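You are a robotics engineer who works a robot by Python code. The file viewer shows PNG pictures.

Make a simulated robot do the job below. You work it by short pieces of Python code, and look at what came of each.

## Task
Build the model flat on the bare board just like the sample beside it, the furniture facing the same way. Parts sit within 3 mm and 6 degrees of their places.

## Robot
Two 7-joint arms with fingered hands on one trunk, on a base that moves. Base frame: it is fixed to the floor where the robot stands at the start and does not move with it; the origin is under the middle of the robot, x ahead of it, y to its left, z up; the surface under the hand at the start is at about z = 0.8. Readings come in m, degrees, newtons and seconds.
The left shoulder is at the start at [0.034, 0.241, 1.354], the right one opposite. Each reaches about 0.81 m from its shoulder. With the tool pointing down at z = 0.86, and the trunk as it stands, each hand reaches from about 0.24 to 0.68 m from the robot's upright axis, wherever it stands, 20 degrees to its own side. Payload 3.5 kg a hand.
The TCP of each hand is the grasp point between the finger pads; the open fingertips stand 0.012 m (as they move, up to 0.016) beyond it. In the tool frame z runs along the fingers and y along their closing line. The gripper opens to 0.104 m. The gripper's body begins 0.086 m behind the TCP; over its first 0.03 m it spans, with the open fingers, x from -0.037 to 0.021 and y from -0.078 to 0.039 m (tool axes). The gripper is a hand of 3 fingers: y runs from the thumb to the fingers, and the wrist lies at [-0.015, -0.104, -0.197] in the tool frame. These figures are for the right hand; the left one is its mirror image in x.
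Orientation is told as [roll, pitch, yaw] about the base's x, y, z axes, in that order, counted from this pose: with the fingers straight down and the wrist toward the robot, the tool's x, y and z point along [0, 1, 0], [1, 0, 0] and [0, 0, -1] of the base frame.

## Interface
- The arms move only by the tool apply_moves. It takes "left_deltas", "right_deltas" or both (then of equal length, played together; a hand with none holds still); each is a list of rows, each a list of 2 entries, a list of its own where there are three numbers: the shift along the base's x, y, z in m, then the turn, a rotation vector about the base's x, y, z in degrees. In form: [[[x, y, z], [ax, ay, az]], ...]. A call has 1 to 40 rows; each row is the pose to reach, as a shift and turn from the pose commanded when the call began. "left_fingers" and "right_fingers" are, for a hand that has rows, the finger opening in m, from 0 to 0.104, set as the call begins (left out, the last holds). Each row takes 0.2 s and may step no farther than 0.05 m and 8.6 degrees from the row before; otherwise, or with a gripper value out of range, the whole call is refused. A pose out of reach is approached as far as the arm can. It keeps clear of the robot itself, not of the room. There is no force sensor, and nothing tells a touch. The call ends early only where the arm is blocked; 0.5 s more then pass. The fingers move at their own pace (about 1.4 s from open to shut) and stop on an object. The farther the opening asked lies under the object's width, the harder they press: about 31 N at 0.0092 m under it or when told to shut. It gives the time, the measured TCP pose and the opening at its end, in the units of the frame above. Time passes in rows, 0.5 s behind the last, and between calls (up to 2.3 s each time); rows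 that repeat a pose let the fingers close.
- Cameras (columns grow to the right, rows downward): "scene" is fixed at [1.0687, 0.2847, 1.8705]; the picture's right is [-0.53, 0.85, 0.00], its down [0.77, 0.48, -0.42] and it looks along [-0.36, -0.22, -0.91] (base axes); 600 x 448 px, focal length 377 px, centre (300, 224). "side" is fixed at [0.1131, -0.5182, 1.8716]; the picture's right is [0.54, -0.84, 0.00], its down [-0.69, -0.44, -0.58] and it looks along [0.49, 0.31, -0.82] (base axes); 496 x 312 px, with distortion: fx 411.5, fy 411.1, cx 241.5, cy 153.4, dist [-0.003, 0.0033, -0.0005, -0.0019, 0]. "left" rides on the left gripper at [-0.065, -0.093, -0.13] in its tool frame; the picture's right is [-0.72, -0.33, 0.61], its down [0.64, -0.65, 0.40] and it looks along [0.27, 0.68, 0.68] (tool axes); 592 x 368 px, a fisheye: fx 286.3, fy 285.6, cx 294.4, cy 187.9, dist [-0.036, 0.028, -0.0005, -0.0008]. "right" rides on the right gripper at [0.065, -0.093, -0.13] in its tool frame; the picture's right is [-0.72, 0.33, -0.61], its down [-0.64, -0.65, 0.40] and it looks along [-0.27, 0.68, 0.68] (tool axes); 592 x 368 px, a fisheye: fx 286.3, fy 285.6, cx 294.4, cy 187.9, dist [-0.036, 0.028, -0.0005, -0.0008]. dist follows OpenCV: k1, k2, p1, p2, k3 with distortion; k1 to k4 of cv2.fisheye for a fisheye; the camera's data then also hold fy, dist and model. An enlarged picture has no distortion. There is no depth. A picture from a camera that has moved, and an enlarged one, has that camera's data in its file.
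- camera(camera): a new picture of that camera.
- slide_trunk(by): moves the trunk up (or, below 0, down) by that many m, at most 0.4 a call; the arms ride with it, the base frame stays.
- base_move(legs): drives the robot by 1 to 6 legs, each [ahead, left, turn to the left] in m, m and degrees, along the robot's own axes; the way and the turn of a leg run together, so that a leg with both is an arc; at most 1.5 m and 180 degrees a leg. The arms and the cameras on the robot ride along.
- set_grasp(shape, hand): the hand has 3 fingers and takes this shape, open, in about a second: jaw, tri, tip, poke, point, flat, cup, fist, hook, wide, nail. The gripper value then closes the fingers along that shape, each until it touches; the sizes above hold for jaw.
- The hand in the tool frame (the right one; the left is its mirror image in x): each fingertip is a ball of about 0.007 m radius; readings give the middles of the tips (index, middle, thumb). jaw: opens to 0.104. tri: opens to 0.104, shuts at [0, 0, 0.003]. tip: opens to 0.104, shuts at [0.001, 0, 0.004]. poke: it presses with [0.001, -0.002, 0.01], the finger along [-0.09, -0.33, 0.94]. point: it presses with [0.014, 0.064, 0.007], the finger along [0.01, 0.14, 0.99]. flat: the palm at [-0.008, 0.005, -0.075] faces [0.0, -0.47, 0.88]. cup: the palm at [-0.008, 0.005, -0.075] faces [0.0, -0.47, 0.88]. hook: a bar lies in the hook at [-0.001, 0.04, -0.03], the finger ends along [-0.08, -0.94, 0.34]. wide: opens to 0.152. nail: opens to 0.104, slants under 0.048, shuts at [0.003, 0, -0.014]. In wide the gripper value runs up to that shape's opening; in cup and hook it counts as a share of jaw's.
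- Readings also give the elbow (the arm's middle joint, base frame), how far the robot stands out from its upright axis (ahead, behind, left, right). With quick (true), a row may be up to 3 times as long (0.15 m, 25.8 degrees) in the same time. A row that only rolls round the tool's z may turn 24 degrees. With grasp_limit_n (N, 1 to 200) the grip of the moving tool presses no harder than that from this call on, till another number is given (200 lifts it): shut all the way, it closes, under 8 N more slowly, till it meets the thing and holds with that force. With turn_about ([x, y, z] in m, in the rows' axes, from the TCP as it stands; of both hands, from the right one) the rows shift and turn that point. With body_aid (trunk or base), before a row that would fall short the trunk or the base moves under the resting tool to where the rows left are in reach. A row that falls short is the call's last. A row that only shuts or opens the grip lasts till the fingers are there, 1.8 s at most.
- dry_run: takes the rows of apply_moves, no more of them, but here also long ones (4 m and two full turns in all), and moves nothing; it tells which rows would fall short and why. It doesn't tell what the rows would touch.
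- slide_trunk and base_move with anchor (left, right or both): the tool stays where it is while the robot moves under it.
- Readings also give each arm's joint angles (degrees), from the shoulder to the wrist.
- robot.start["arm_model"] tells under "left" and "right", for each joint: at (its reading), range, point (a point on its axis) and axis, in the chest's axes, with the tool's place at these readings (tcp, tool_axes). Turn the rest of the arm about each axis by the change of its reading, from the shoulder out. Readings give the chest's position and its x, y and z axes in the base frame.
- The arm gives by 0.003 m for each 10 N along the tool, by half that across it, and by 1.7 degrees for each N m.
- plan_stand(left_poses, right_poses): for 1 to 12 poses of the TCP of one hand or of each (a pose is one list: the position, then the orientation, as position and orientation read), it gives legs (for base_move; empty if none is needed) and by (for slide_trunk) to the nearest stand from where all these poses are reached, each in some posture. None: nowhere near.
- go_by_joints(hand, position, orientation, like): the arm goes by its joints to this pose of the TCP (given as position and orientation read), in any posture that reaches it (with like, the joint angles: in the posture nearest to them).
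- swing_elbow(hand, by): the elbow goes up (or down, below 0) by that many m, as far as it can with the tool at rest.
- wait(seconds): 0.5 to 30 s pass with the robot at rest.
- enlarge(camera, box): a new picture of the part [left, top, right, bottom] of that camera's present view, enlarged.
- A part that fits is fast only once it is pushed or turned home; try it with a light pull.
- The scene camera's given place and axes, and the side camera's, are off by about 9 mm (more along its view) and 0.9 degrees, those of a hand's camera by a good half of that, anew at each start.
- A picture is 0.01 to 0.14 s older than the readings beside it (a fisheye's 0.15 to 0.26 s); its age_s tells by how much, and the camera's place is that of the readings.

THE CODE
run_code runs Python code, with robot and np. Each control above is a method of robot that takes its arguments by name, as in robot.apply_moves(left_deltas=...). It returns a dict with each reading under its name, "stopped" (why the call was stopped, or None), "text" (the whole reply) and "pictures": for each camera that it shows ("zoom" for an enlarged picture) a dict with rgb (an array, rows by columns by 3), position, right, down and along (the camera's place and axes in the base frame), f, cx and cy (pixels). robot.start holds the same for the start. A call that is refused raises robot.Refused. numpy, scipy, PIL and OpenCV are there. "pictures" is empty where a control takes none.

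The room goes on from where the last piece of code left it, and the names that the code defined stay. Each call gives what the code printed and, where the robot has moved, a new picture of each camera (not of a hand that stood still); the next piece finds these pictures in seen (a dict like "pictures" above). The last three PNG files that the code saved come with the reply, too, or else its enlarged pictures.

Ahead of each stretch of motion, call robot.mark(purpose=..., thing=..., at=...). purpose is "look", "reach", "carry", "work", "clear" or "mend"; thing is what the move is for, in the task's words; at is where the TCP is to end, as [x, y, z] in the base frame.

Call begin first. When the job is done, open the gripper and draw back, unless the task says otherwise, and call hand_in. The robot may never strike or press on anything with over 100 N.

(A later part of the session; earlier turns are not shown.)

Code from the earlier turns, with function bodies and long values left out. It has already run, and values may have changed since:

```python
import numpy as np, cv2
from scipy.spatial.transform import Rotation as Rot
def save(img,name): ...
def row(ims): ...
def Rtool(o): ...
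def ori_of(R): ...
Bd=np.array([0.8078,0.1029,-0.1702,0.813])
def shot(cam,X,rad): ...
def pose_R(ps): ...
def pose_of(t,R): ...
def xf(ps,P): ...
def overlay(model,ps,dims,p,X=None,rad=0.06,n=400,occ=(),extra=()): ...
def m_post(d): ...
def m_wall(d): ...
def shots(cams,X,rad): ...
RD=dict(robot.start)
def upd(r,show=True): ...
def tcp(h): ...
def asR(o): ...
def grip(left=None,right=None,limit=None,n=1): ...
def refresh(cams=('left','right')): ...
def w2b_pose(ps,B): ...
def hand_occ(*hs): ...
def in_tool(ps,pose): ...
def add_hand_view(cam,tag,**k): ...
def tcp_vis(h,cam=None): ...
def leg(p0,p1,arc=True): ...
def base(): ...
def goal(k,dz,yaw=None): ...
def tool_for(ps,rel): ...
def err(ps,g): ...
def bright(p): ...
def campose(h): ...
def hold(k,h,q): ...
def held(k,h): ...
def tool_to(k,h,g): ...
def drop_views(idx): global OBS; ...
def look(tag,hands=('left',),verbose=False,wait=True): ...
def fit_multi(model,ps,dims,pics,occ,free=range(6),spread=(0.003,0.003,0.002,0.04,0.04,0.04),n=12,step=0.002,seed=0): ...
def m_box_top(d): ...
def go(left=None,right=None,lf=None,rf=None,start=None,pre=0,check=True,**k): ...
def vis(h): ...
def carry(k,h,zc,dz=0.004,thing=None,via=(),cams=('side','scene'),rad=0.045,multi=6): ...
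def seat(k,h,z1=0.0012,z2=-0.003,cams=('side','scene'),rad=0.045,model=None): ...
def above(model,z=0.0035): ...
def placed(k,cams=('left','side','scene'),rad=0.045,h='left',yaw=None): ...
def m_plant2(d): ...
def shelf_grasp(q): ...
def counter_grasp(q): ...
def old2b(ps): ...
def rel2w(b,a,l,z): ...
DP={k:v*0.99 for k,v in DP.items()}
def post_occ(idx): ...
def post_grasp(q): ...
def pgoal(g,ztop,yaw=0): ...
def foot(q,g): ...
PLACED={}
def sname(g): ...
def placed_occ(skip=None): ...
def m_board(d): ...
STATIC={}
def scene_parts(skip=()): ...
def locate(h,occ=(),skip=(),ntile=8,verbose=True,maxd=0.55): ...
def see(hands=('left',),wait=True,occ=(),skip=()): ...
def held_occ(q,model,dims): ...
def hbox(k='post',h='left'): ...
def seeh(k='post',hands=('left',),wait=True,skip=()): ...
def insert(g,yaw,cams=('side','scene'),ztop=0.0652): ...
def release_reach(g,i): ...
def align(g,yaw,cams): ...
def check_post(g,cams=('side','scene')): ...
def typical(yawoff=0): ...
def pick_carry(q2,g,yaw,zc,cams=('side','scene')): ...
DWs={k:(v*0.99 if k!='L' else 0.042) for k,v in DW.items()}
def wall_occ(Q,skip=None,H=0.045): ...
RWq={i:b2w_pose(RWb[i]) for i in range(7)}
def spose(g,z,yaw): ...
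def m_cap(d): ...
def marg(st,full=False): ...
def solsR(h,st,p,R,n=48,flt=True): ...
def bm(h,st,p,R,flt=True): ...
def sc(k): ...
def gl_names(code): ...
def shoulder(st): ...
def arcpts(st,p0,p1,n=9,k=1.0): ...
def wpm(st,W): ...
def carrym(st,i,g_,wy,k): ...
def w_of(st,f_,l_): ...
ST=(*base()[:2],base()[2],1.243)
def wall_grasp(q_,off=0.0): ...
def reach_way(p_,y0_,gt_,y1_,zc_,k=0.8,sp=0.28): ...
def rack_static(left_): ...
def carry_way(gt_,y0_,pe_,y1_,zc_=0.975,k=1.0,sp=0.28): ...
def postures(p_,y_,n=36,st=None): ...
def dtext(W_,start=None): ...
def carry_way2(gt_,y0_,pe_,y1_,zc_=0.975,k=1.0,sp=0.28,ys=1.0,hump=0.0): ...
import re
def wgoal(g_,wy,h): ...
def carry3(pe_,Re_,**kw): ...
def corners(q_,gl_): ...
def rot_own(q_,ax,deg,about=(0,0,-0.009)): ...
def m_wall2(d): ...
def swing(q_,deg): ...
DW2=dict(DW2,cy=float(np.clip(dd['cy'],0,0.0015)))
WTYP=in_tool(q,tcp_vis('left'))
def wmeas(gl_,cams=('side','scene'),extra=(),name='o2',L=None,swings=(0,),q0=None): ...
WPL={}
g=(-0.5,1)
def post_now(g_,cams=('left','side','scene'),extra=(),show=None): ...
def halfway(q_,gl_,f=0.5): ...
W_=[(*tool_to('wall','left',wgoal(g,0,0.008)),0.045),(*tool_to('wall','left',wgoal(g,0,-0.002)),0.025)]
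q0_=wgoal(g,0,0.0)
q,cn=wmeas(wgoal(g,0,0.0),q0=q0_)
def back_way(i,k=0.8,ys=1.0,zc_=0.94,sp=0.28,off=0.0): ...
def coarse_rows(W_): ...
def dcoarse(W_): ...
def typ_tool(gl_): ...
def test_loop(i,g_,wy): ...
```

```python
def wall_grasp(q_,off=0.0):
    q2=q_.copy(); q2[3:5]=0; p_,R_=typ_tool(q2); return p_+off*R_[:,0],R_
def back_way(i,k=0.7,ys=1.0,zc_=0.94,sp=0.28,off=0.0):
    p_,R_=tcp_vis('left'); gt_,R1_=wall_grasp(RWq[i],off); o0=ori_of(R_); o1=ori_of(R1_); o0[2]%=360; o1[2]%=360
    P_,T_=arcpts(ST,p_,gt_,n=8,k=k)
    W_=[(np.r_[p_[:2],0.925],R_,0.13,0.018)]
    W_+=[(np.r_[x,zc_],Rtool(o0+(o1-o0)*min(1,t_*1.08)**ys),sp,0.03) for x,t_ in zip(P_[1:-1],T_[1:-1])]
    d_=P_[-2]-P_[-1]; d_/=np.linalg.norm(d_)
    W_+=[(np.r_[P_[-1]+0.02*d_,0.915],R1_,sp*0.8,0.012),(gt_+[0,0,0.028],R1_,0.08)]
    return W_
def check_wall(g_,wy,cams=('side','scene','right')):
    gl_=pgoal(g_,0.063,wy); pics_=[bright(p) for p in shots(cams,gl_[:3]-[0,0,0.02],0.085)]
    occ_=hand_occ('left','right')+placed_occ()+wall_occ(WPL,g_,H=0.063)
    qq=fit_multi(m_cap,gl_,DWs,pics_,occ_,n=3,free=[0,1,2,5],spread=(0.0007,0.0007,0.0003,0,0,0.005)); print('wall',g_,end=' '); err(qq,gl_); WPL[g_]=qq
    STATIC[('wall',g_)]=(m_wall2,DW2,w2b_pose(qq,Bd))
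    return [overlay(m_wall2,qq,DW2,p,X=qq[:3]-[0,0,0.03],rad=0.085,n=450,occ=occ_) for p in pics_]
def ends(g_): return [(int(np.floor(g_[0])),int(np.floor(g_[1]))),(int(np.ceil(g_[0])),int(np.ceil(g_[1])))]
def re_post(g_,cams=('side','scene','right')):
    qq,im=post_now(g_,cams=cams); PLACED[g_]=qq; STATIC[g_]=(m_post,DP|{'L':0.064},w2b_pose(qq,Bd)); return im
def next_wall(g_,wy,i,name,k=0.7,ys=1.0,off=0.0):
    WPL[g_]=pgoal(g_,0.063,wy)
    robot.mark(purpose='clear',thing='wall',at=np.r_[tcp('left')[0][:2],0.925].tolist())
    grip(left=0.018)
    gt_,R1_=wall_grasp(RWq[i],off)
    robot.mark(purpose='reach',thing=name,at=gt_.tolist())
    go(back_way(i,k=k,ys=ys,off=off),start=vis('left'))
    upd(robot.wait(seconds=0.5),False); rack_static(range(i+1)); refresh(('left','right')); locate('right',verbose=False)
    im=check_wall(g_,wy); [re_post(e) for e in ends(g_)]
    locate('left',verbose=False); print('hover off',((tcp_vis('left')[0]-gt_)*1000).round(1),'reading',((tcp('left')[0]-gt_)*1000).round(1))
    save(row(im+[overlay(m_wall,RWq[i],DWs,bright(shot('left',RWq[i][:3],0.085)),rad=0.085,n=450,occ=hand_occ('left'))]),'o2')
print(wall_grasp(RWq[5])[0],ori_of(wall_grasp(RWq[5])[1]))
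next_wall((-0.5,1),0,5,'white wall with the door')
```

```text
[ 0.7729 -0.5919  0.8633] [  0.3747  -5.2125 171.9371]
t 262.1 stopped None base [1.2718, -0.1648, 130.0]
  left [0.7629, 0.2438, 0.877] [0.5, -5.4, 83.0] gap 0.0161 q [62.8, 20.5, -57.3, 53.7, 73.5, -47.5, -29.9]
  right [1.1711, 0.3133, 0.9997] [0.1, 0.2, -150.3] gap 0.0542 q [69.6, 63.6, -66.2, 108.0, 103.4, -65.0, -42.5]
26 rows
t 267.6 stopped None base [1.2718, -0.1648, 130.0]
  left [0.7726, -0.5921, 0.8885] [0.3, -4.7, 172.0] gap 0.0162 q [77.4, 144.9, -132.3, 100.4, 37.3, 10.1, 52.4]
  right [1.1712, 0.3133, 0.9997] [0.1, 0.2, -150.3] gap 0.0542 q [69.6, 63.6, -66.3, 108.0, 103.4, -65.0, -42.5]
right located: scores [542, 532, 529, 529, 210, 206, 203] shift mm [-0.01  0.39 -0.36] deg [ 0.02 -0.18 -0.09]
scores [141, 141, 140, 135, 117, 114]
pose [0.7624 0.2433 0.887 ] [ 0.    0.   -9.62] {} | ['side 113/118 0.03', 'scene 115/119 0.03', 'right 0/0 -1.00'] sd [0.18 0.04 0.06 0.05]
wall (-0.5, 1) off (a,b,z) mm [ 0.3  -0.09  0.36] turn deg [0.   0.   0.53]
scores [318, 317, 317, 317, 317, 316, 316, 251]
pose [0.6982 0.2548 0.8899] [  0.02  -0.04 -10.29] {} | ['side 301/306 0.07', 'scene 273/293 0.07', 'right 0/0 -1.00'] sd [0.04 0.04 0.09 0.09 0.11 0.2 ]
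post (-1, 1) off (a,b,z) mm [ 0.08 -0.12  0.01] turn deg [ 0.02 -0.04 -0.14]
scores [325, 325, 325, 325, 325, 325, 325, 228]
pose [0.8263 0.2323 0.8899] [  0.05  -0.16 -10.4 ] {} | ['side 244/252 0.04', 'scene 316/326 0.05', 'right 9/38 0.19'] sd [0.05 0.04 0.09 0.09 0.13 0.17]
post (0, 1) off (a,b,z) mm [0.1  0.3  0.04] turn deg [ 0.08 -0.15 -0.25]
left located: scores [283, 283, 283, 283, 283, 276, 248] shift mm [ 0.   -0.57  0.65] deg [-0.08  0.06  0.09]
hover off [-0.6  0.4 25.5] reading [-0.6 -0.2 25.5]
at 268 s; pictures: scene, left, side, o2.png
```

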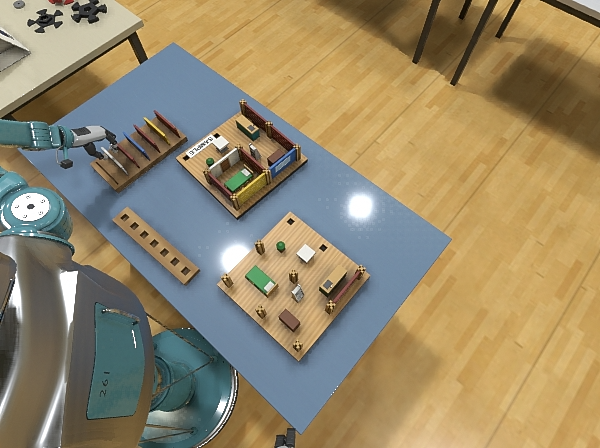

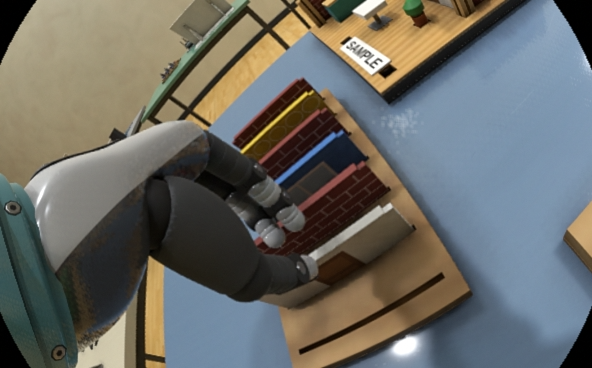

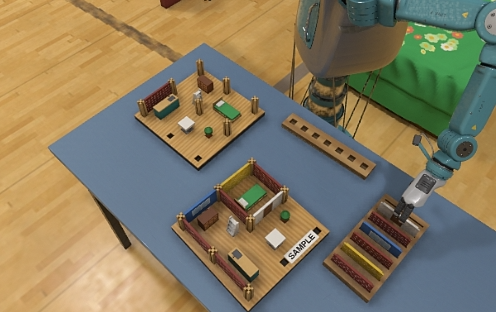

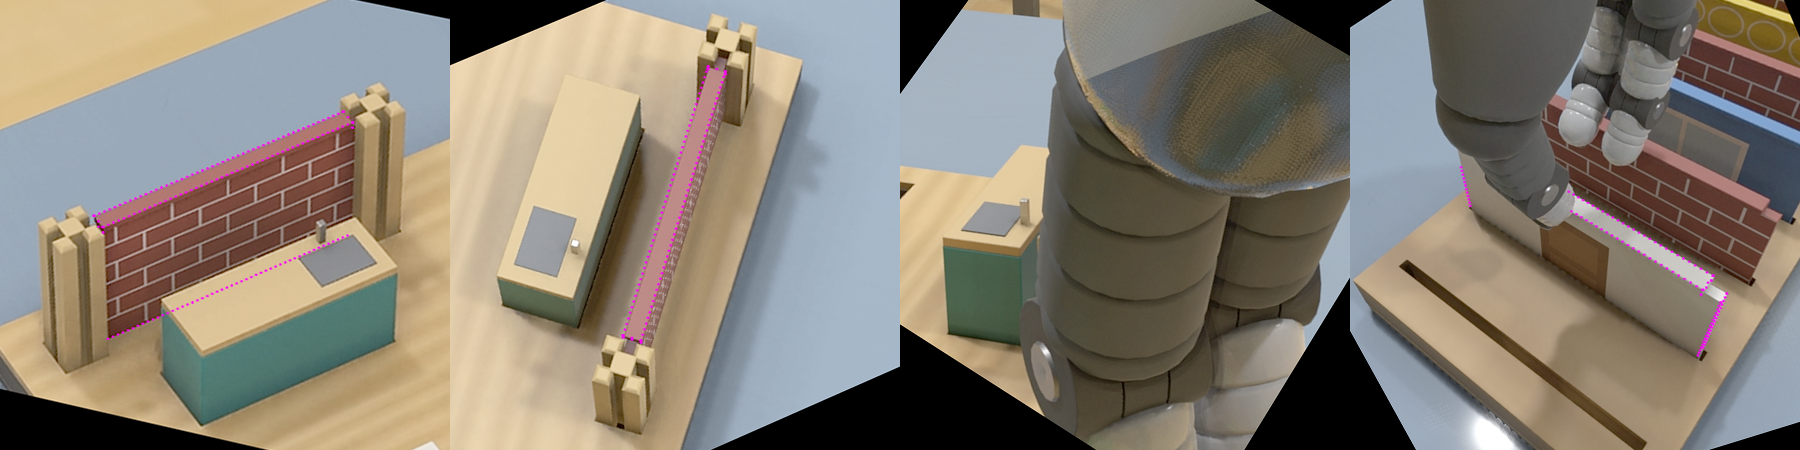

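```python
def grasp_wall(i,name,limit=8,off=0.0):
    gt_,R1_=wall_grasp(RWq[i],off)
    robot.mark(purpose='reach',thing=name,at=gt_.tolist())
    go([(gt_,R1_,0.06)],start=vis('left'))
    grip(left=0.0,limit=limit)
    upd(robot.wait(seconds=0.5),False); refresh(('left',)); rack_static(range(i)); 
    if i>=2: locate('left',verbose=False)
    print(RD['left_fingertips'],((tcp_vis('left')[0]-gt_)*1000).round(1))
    pics_=[bright(p) for p in shots(['left','side','scene'],RWq[i][:3]-[0,0,0.01],0.08)]; occ_=hand_occ('left')+wall_occ({j:RWq[j] for j in range(i)})
    q_=fit_multi(m_wall,RWq[i],DWs,pics_,occ_,n=3,spread=(0.0005,0.0005,0.0005,0.01,0.005,0.005)); err(q_,RWq[i]); hold('wall','left',q_)
    save(row([overlay(m_wall,q_,DWs,p,rad=0.075,n=450,occ=occ_) for p in pics_]),'o1'); return q_
def goal_near(gl_):
    "gl_ or gl_ turned by half a turn, whichever suits the hand"
    return min([gl_,gl_+[0,0,0,0,0,np.pi]],key=lambda x:abs((ori_of(tool_to('wall','left',x)[1])[2]-125+180)%360-180))
def carry4(pe_,Re_,k=0.7,ys=1.0,zc_=0.98,sp=0.28):
    p_,R_=tcp_vis('left'); o0=ori_of(R_); o1=ori_of(Re_); o0[2]%=360; o1[2]%=360
    P_,T_=arcpts(ST,p_,pe_,n=8,k=k)
    W_=[(p_+[0,0,0.024],R_,0.07,0.002),(np.r_[p_[:2],0.957],R_,0.16,0.02)]
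    W_+=[(np.r_[x,zc_],Rtool(o0+(o1-o0)*min(1,t_*1.08)**ys),sp,0.03) for x,t_ in zip(P_[1:-1],T_[1:-1])]
    d_=P_[-2]-P_[-1]; d_/=np.linalg.norm(d_)
    W_+=[(np.r_[P_[-1]+0.015*d_,0.972],Re_,sp*0.7,0.008),(pe_,Re_,0.06)]
    return W_
def try_carry(g_,wy,ks=(0.5,0.75,1.0),yss=(1,2,3)):
    pe_,Re_=tool_to('wall','left',goal_near(wgoal(g_,wy,0.0662+0.006))); print(pe_,ori_of(Re_))
    for k in ks:
        out=[]
        for ys in yss:
            n_,tx=dtext(carry4(pe_,Re_,k=k,ys=ys)+[(pe_-[0,0,0.074],Re_,0.2)],vis('left')); m_=re.search(r'\(row.*?[;(]',tx[1:])
            out.append((ys,n_,'ok' if 'every row' in tx else m_.group(0) if m_ else tx[:50]))
        print(k,out)
    return pe_,Re_
q=grasp_wall(5,'white wall with the door')
g=(0,-0.5); pe,Re=try_carry(g,90,yss=(1,))
```

```text
4 rows
t 269.4 stopped None base [1.2718, -0.1648, 130.0]
  left [0.7731, -0.592, 0.8644] [0.3, -5.3, 172.0] gap 0.0162 q [83.7, 144.8, -135.9, 97.3, 36.2, 9.7, 50.0]
  right [1.1711, 0.3134, 0.9997] [0.1, 0.2, -150.3] gap 0.0542 q [69.6, 63.6, -66.3, 108.0, 103.4, -65.0, -42.5]
t 270.8 stopped None base [1.2718, -0.1648, 130.0]
  left [0.7732, -0.5921, 0.8642] [0.3, -5.3, 172.0] gap 0.0 q [83.7, 144.8, -135.9, 97.3, 36.2, 9.7, 50.0]
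  right [1.1711, 0.3133, 0.9997] [0.1, 0.2, -150.3] gap 0.0542 q [69.6, 63.6, -66.3, 108.0, 103.4, -65.0, -42.5]
left located: scores [250, 250, 250, 250, 249, 249, 247] shift mm [-1.37 -0.11 -1.25] deg [0.1  0.15 0.07]
[[-0.0061, 0.0052, 0.0035], [0.0108, 0.008, 0.0042], [-0.0012, -0.008, 0.0033]] [-0.7 -0.3 -1.2]
scores [224, 224, 224, 224, 224, 222]
pose [ 0.7737 -0.5932  0.87  ] [ 0.14  0.66 77.92] {} | ['left 88/102 0.07', 'side 130/135 0.05', 'scene 153/169 0.05'] sd [0.03 0.05 0.08 0.1  0.13 0.04]
off (a,b,z) mm [ 0.5  -0.47  0.35] turn deg [0.1  0.63 0.01]
[0.7904 0.0408 0.951 ] [  0.4432  -4.8909 173.7878]
0.5 [(1, 27, '(row 12: joint 2, 4, 5 at its end (')]
0.75 [(1, 27, '(row 13: joint 2, 5 at its end (')]
1.0 [(1, 28, 'ok')]
at 271 s; pictures: scene, left, side, o1.png
```

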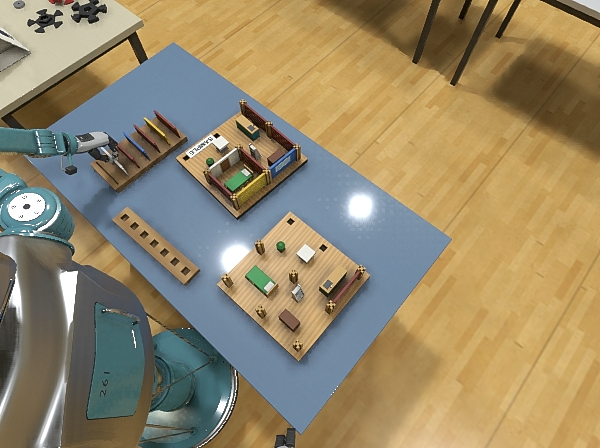

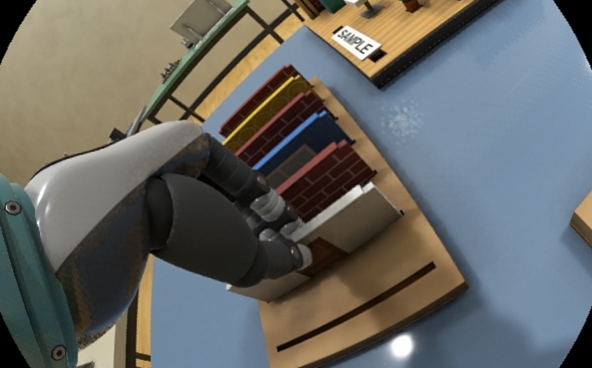

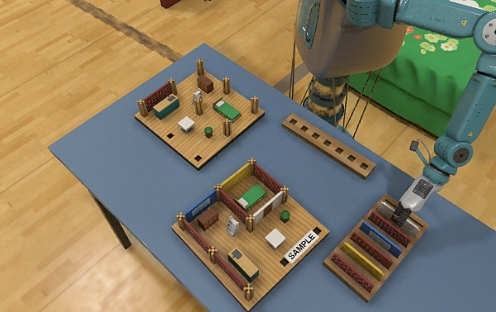

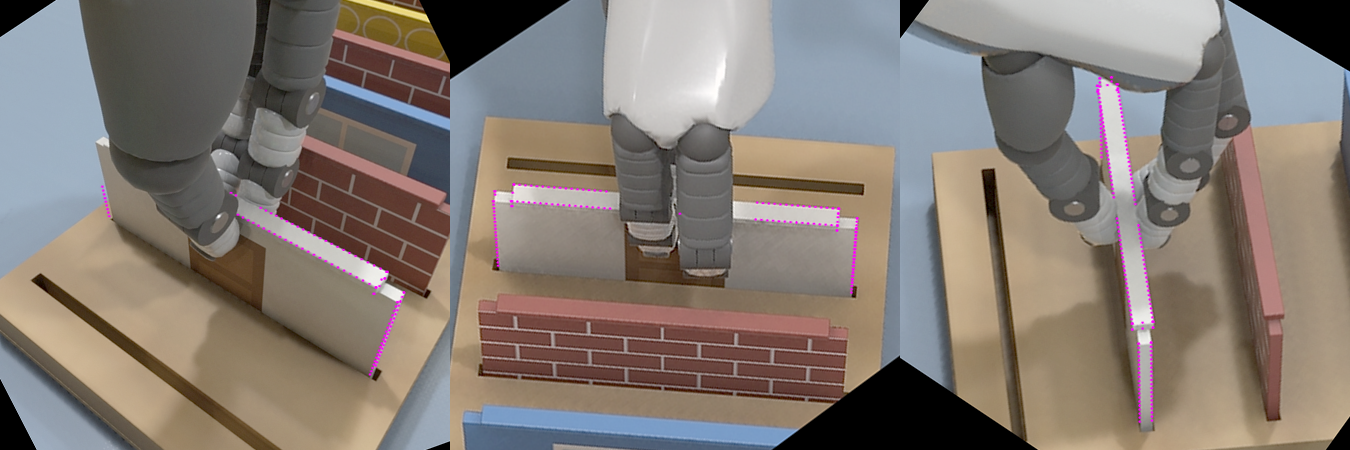

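```python
try_carry(g,90,ks=(0.9,1.1,1.2),yss=(1,))
robot.mark(purpose='carry',thing='white wall with the door',at=pe.tolist())
go(carry4(pe,Re,k=1.1),start=vis('left')); rack_static([])
gl=goal_near(wgoal(g,90,0.0662))
q,cn=wmeas(gl,cams=('side','scene','right'),swings=(-5,-2.5,0,2.5))
```

```text
[0.7904 0.0408 0.951 ] [  0.4432  -4.8909 173.7878]
0.9 [(1, 27, 'ok')]
1.1 [(1, 28, 'ok')]
1.2 [(1, 28, 'ok')]
25 rows
t 276.6 stopped None base [1.2718, -0.1648, 130.0]
  left [0.791, 0.0409, 0.9522] [0.5, -5.0, 173.8] gap 0.0 q [82.1, 42.9, -95.8, 119.5, 38.3, -104.7, 119.6]
  right [1.1711, 0.3133, 0.9997] [0.1, 0.2, -150.3] gap 0.0542 q [69.4, 63.5, -66.4, 107.9, 103.3, -64.8, -42.7]
left located: scores [970, 962, 961, 960, 960, 960, 957] shift mm [ 0.31 -0.15 -0.81] deg [0.13 0.05 0.08]
scores [373, 373, 373, 373, 373, 367, 252, 214]
pose [0.7915 0.0403 0.959 ] [ 1.13 -0.18 79.86] {} | ['left 177/192 0.12', 'side 163/216 0.13', 'scene 150/156 0.05', 'right 196/231 0.10'] sd [0.04 0.05 0.04 0.06 0.06 0.04]
moved in hand off (a,b,z) mm [-1.61  0.18 -1.32] turn deg [ 1.17 -0.1   0.2 ]
off (a,b,z) mm [-0.42  0.29  6.16] turn deg [1.15 0.02 0.1 ]
bottom corners (along, across, up) mm [[1.56, 0.35, 4.97], [1.53, 0.55, 7.38]]
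at 277 s; pictures: scene, left, side
```

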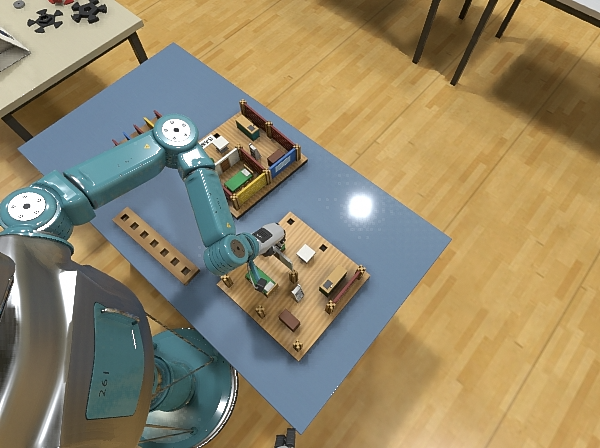

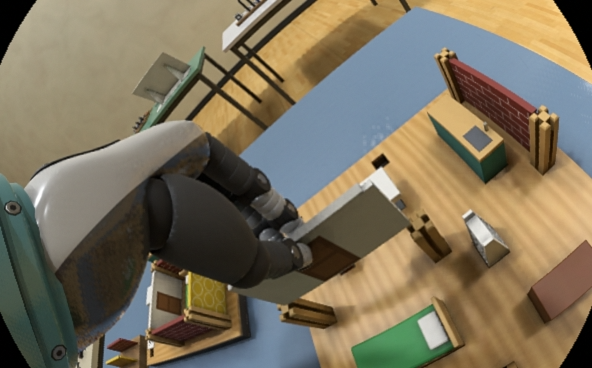

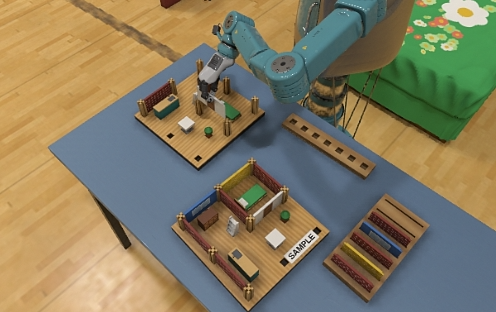

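```python
def enter_wall(g_,wy,name,cams=('side','scene')):
    G_=lambda h: goal_near(wgoal(g_,wy,h))
    W_=[(*tool_to('wall','left',G_(0.0662+0.002)),0.012),(*tool_to('wall','left',G_(0.0662-0.005)),0.014)]
    robot.mark(purpose='work',thing=name,at=tool_to('wall','left',G_(0))[0].tolist())
    go(W_,start=vis('left'))
    return wmeas(G_(0.0662),cams=cams)
def home_wall(g_,wy,q_,cams=('side','scene')):
    G_=lambda h: goal_near(wgoal(g_,wy,h))
    hold('wall','left',halfway(q_,G_(0.06),0.6))
    W_=[(*tool_to('wall','left',G_(0.053)),0.025),(*tool_to('wall','left',G_(0.008)),0.05),(*tool_to('wall','left',G_(-0.001)),0.025)]
    go(W_,start=vis('left'))
    return wmeas(G_(0.0),cams=cams,q0=G_(0.0))
q,cn=enter_wall(g,90,'white wall with the door')
```

```text
5 rows
t 278.6 stopped None base [1.2718, -0.1648, 130.0]
  left [0.7919, 0.04, 0.9424] [1.4, -4.9, 173.7] gap 0.0 q [81.1, 42.2, -96.4, 118.2, 37.5, -104.3, 119.4]
  right [1.1711, 0.3133, 0.9997] [0.1, 0.2, -150.3] gap 0.0542 q [69.4, 63.5, -66.4, 107.9, 103.3, -64.8, -42.7]
left located: scores [889, 885, 885, 884, 884, 884, 410] shift mm [0.35 0.08 0.04] deg [ 0.1  -0.07  0.08]
scores [260, 260]
pose [0.7918 0.04   0.9483] [-0.2   0.49 80.39] {} | ['left 174/187 0.07', 'side 165/206 0.11', 'scene 137/151 0.06'] sd [0.04 0.06 0.06 0.09 0.06 0.04]
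moved in hand off (a,b,z) mm [0.28 0.1  0.09] turn deg [-0.53  0.58  0.52]
off (a,b,z) mm [-0.11  0.08 -4.61] turn deg [-0.28  0.45  0.62]
bottom corners (along, across, up) mm [[-0.23, -0.05, -4.32], [-0.23, 1.25, -4.9]]
at 279 s; pictures: scene, left, side, o2.png
```

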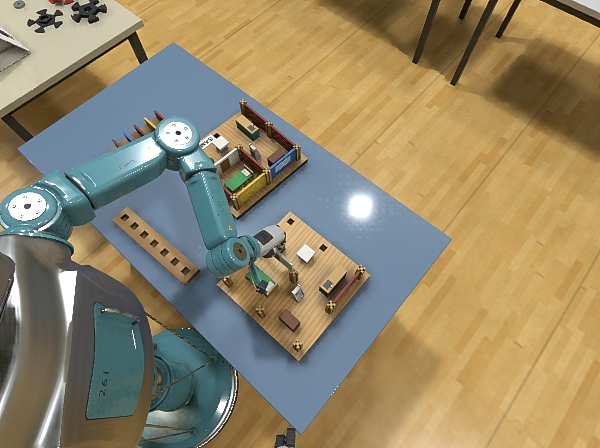

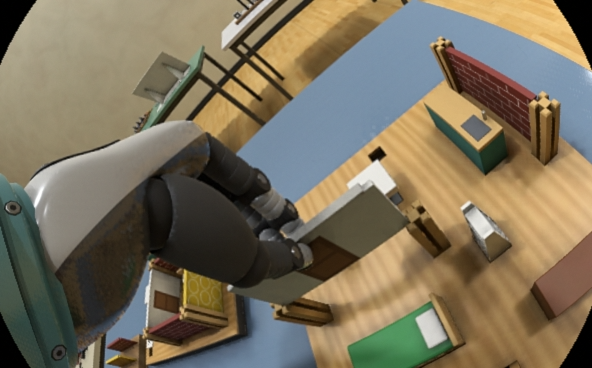

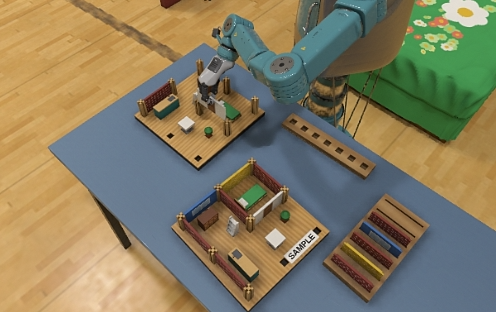

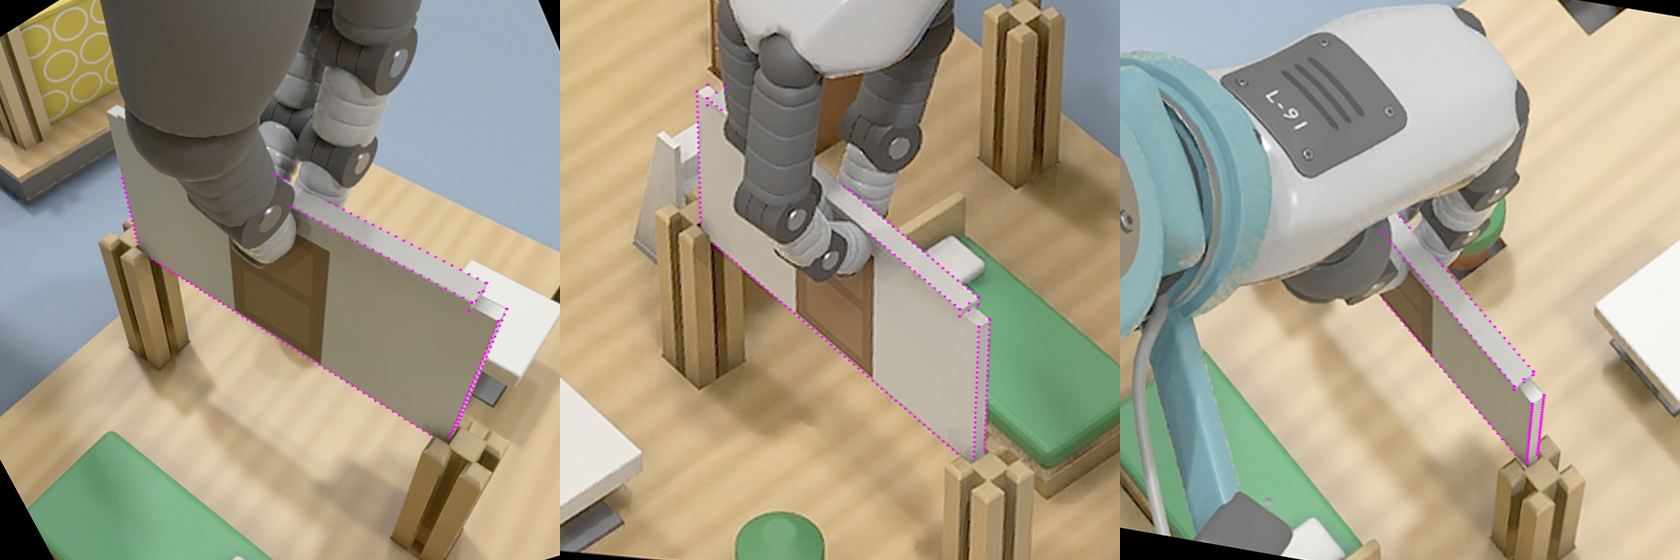

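```python
q,cn=home_wall(g,90,q)
```

```text
9 rows
t 281.2 stopped None base [1.2718, -0.1648, 130.0]
  left [0.7927, 0.0399, 0.8811] [1.4, -4.7, 173.4] gap 0.0 q [75.8, 40.2, -100.8, 112.3, 31.5, -98.1, 122.1]
  right [1.1712, 0.3132, 0.9998] [0.1, 0.2, -150.3] gap 0.0542 q [69.6, 63.6, -66.2, 108.1, 103.4, -65.0, -42.5]
left located: scores [860, 849, 849, 849, 848, 844, 822] shift mm [-0.26  0.03  0.36] deg [-0.05  0.03  0.02]
scores [141, 141]
pose [0.792  0.0401 0.8868] [-0.14 -0.16 80.1 ] {} | ['left 83/111 0.10', 'side 90/108 0.06', 'scene 76/85 0.06'] sd [0.06 0.15 0.07 0.15 0.07 0.07]
moved in hand off (a,b,z) mm [0.07 0.19 0.09] turn deg [-0.11 -0.18  0.33]
off (a,b,z) mm [0.07 0.19 0.09] turn deg [-0.11 -0.18  0.33]
bottom corners (along, across, up) mm [[0.07, -0.61, 0.21], [0.07, 0.08, -0.02]]
at 282 s; pictures: scene, left, side, o2.png
```

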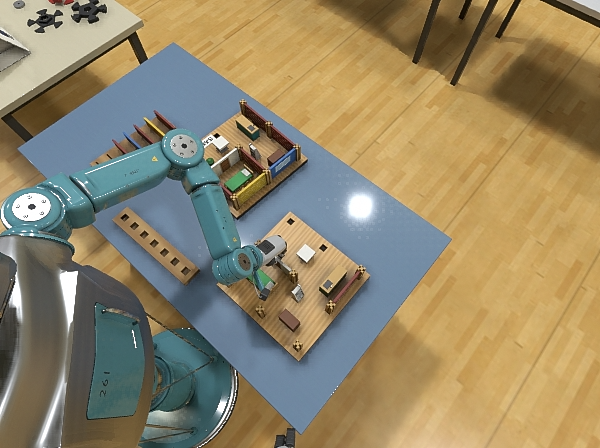

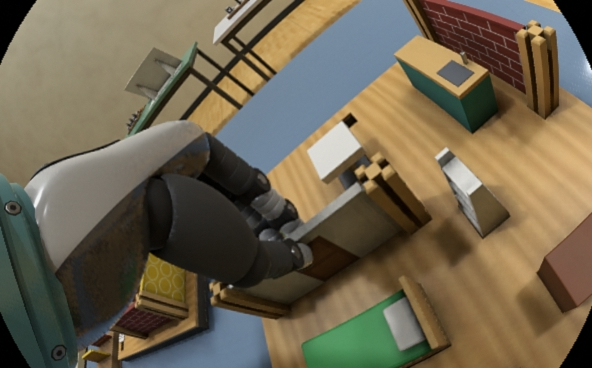

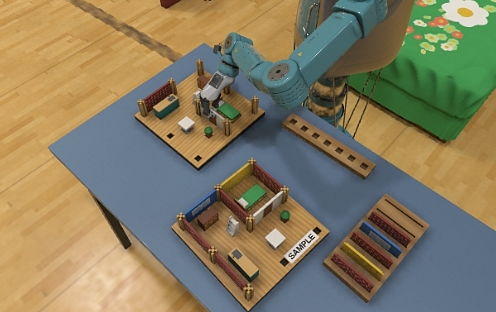

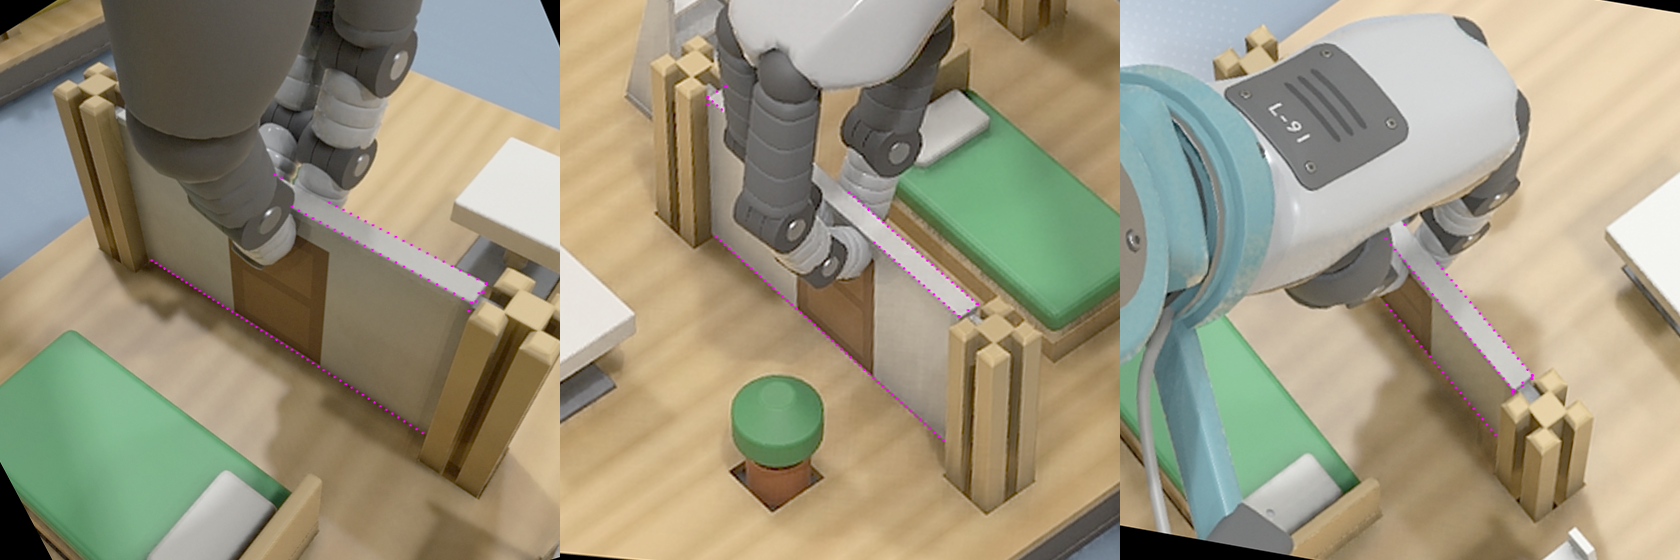

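```python
def try_back(i,ks=(0.5,0.75,0.9,1.1),yss=(1,),off=0.0):
    gt_,R1_=wall_grasp(RWq[i],off)
    for k in ks:
        out=[]
        for ys in yss:
            n_,tx=dtext(back_way(i,k=k,ys=ys,off=off)+[(gt_,R1_,0.1)],vis('left')); m_=re.search(r'\(row.*?[;(]',tx[1:])
            out.append((ys,n_,'ok' if 'every row' in tx else m_.group(0) if m_ else tx[:50]))
        print(k,out)
try_back(4)
```

```text
0.5 [(1, 22, 'ok')]
0.75 [(1, 22, 'ok')]
0.9 [(1, 23, 'ok')]
1.1 [(1, 23, 'ok')]
at 282 s; pictures: scene, side
```

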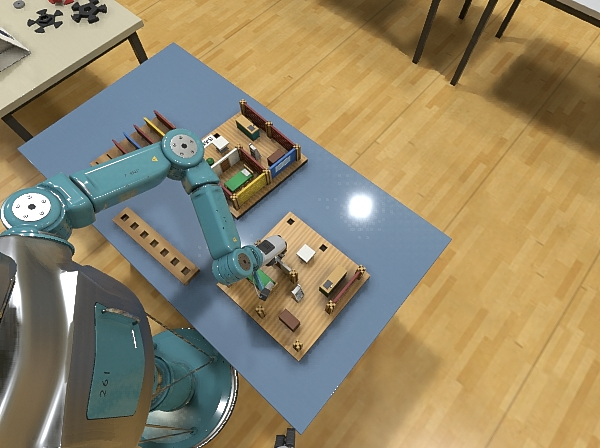

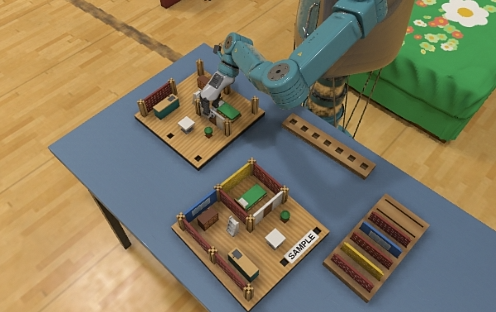

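```python
next_wall((0,-0.5),90,4,'brick wall',k=0.8)
```

```text
t 283.2 stopped None base [1.2718, -0.1648, 130.0]
  left [0.7917, 0.041, 0.8785] [1.4, -4.7, 173.4] gap 0.0156 q [75.7, 40.1, -100.9, 112.2, 31.4, -98.0, 122.1]
  right [1.1711, 0.3133, 0.9997] [0.1, 0.2, -150.3] gap 0.0542 q [69.6, 63.6, -66.2, 108.1, 103.4, -65.0, -42.5]
21 rows
t 287.9 stopped None base [1.2718, -0.1648, 130.0]
  left [0.7312, -0.5836, 0.8914] [0.4, -5.3, 172.0] gap 0.016 q [79.5, 140.9, -128.8, 97.6, 21.0, 6.9, 71.0]
  right [1.1711, 0.3133, 0.9997] [0.1, 0.2, -150.3] gap 0.0542 q [69.7, 63.6, -66.2, 108.1, 103.4, -65.1, -42.4]
right located: scores [527, 519, 517, 516, 243, 191, 189] shift mm [-0.03  0.35 -0.28] deg [ 0.03 -0.18 -0.09]
scores [195, 195, 195, 195, 195, 58]
pose [0.792  0.04   0.8864] [ 0.    0.   80.26] {} | ['side 111/113 0.07', 'scene 114/118 0.03', 'right 110/110 0.12'] sd [0.04 0.2  0.04 0.05]
wall (0, -0.5) off (a,b,z) mm [ 0.17  0.04 -0.27] turn deg [0.  0.  0.4]
scores [395, 394, 394, 394, 394, 394, 394, 394]
pose [ 0.7805 -0.024   0.8897] [  0.2   -0.23 -10.35] {} | ['side 301/308 0.07', 'scene 255/275 0.09', 'right 203/221 0.13'] sd [0.05 0.04 0.07 0.22 0.27 0.16]
post (0, -1) off (a,b,z) mm [ 0.12  0.01 -0.21] turn deg [ 0.24 -0.19 -0.21]
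scores [424, 424, 424, 424, 424, 424, 424, 424]
pose [0.8034 0.1038 0.8897] [ -0.16   0.2  -10.73] {} | ['side 248/255 0.07', 'scene 314/320 0.07', 'right 212/281 0.09'] sd [0.05 0.04 0.08 0.17 0.24 0.16]
post (0, 0) off (a,b,z) mm [ 0.17 -0.19 -0.17] turn deg [-0.19  0.16 -0.58]
left located: scores [249, 249, 249, 223, 149, 143, 78] shift mm [ 0.54 -1.65 -0.92] deg [ 0.02 -0.02  0.14]
hover off [ 0.4 -0.5 26.9] reading [-0.6 -0.2 28.3]
at 288 s; pictures: scene, left, side, o2.png
```

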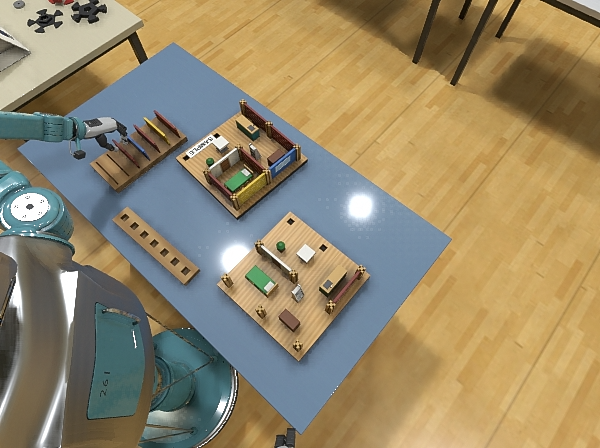

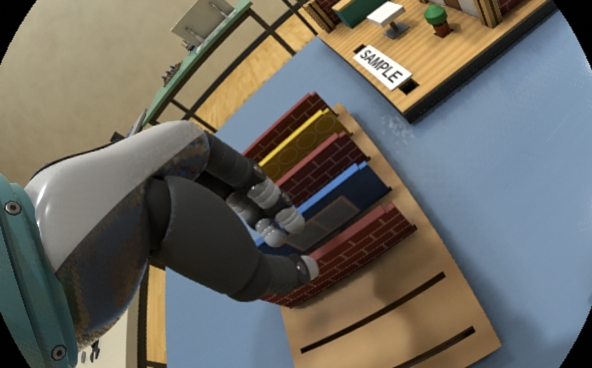

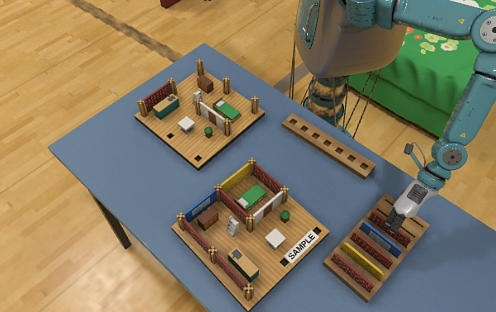

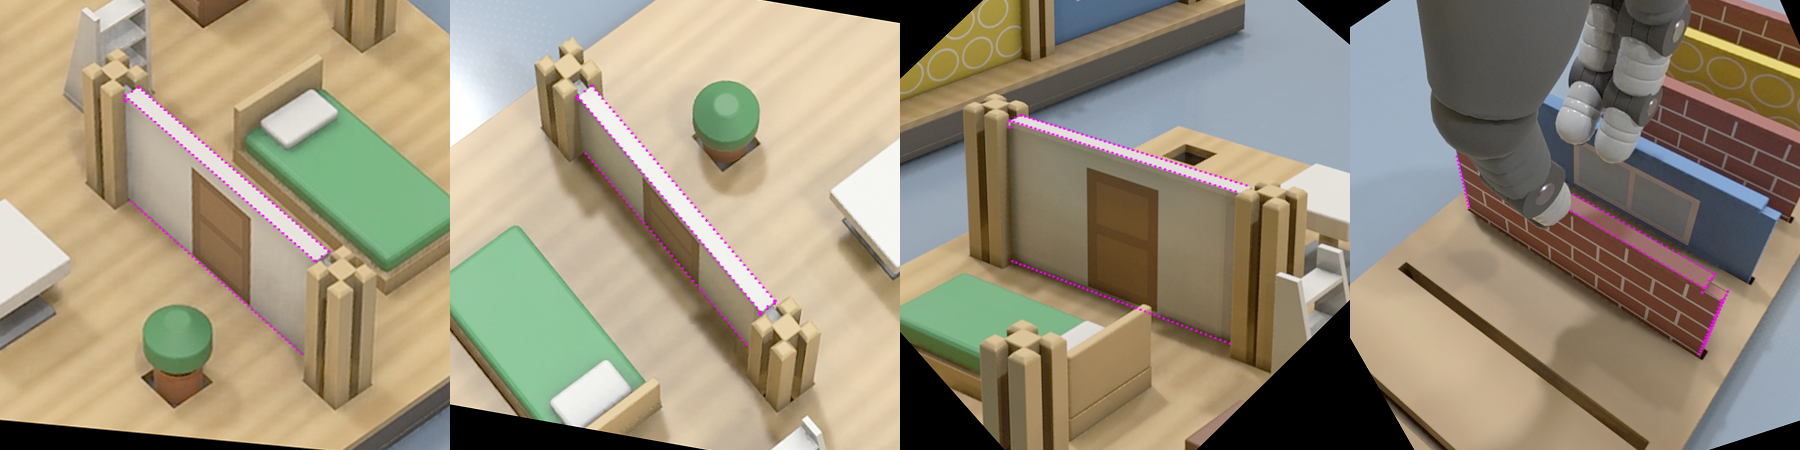

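```python
q=grasp_wall(4,'brick wall')
g=(0.5,1); pe,Re=try_carry(g,0,ks=(0.4,0.6,0.8,1.0),yss=(1,1.5,2,3))
```

```text
4 rows
t 289.4 stopped None base [1.2718, -0.1648, 130.0]
  left [0.7309, -0.5831, 0.8644] [0.4, -5.3, 172.0] gap 0.016 q [85.6, 139.8, -133.0, 94.3, 20.0, 6.3, 69.1]
  right [1.1711, 0.3133, 0.9997] [0.1, 0.2, -150.3] gap 0.0542 q [69.7, 63.6, -66.2, 108.1, 103.5, -65.1, -42.4]
t 290.6 stopped None base [1.2718, -0.1648, 130.0]
  left [0.7313, -0.5833, 0.8645] [0.6, -5.1, 172.1] gap 0.0 q [85.5, 139.8, -133.0, 94.4, 20.0, 6.3, 69.1]
  right [1.1711, 0.3133, 0.9997] [0.1, 0.2, -150.3] gap 0.0542 q [69.7, 63.6, -66.2, 108.1, 103.4, -65.1, -42.4]
left located: scores [172, 172, 171, 171, 171, 171, 166] shift mm [ 0.9  -0.74  0.6 ] deg [-0.15  0.11  0.05]
[[-0.006, 0.0055, 0.005], [0.0119, 0.0082, 0.0037], [0.0007, -0.0077, 0.003]] [ 0.3 -0.5  0.3]
scores [192, 191, 191, 191, 191, 191]
pose [ 0.7321 -0.5841  0.8702] [-0.24  0.17 77.85] {} | ['left 94/109 0.12', 'side 112/134 0.16', 'scene 158/174 0.11'] sd [0.05 0.06 0.11 0.13 0.14 0.05]
off (a,b,z) mm [ 0.02 -0.27  0.51] turn deg [-0.19  0.08 -0.08]
[0.8908 0.2207 0.9523] [ 0.2881 -5.0342 83.8381]
0.4 [(1, 31, 'ok'), (1.5, 31, 'ok'), (2, 31, 'ok'), (3, 32, 'ok')]
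0.6 [(1, 31, 'ok'), (1.5, 31, 'ok'), (2, 31, 'ok'), (3, 32, 'ok')]
0.8 [(1, 32, 'ok'), (1.5, 32, 'ok'), (2, 32, 'ok'), (3, 33, 'ok')]
1.0 [(1, 33, '(row 23: joint 2, 7 at its end ('), (1.5, 33, 'ok'), (2, 33, 'ok'), (3, 34, 'ok')]
at 291 s; pictures: scene, left, side, o1.png
```

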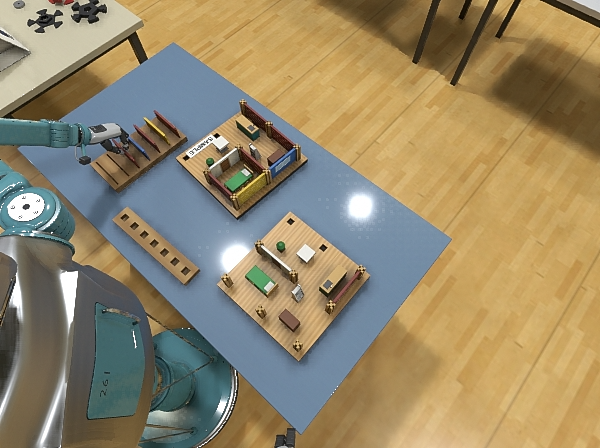

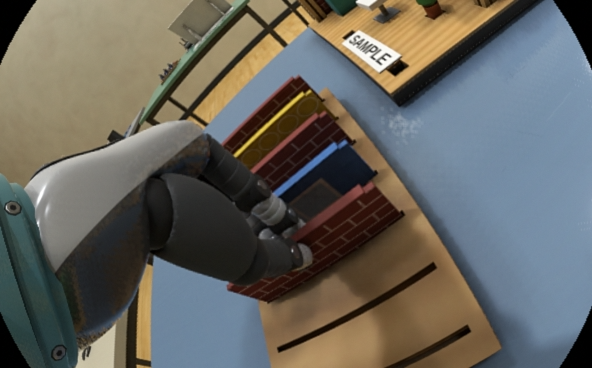

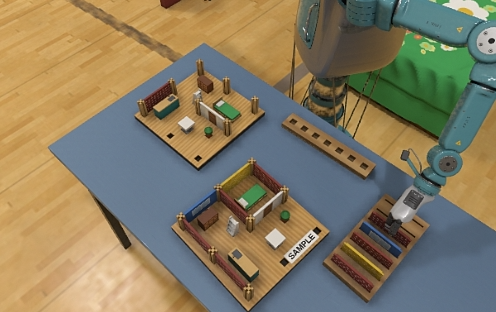

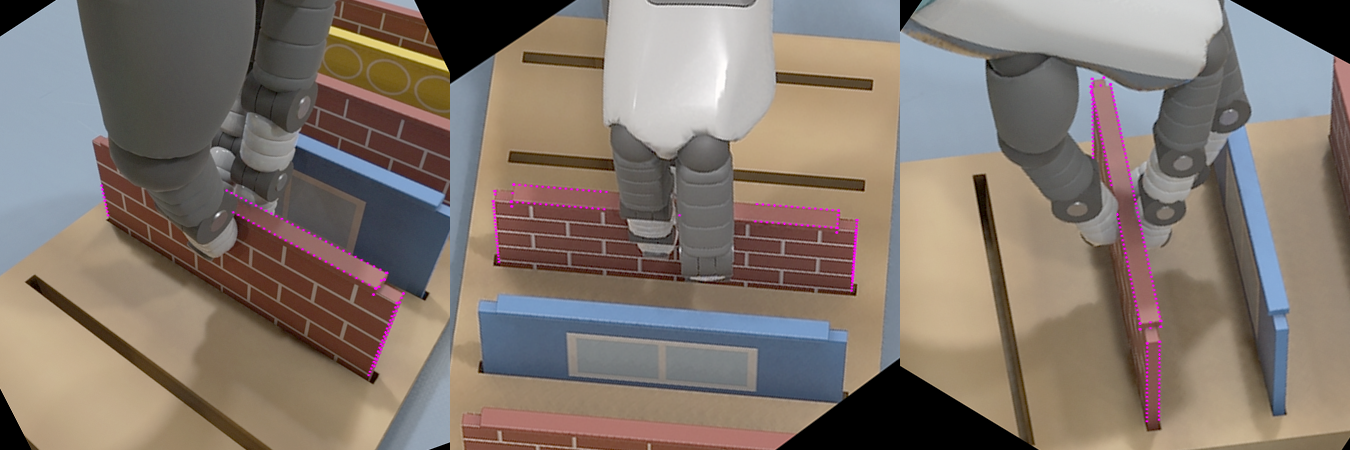

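```python
robot.mark(purpose='carry',thing='brick wall',at=pe.tolist())
go(carry4(pe,Re,k=0.55,ys=1.7),start=vis('left')); rack_static([])
gl=goal_near(wgoal(g,0,0.0662))
q,cn=wmeas(gl,cams=('side','scene'),swings=(-5,-2.5,0,2.5))
```

```text
27 rows
t 296.8 stopped None base [1.2718, -0.1648, 130.0]
  left [0.8911, 0.2217, 0.9534] [0.2, -5.0, 83.9] gap 0.0 q [67.2, 29.4, -70.0, 93.9, 55.3, -55.3, 15.3]
  right [1.1711, 0.3133, 0.9997] [0.1, 0.2, -150.3] gap 0.0542 q [69.5, 63.6, -66.3, 107.9, 103.4, -64.9, -42.6]
left located: scores [572, 571, 570, 570, 570, 570, 569] shift mm [-0.37  0.16 -0.08] deg [-0.04 -0.05  0.06]
scores [280, 280, 280, 280, 280, 280, 280, 280]
pose [0.8898 0.221  0.9593] [  1.27  -0.9  -11.26] {} | ['left 168/195 0.11', 'side 202/212 0.07', 'scene 127/156 0.10'] sd [0.05 0.06 0.07 0.07 0.08 0.05]
moved in hand off (a,b,z) mm [-0.29 -0.65  0.62] turn deg [ 1.28 -0.63 -1.  ]
off (a,b,z) mm [-0.51  0.31  6.43] turn deg [ 1.42 -0.65 -0.95]
bottom corners (along, across, up) mm [[0.22, 2.87, 5.79], [0.2, 0.86, 7.13]]
at 297 s; pictures: scene, left, side, o2.png
```

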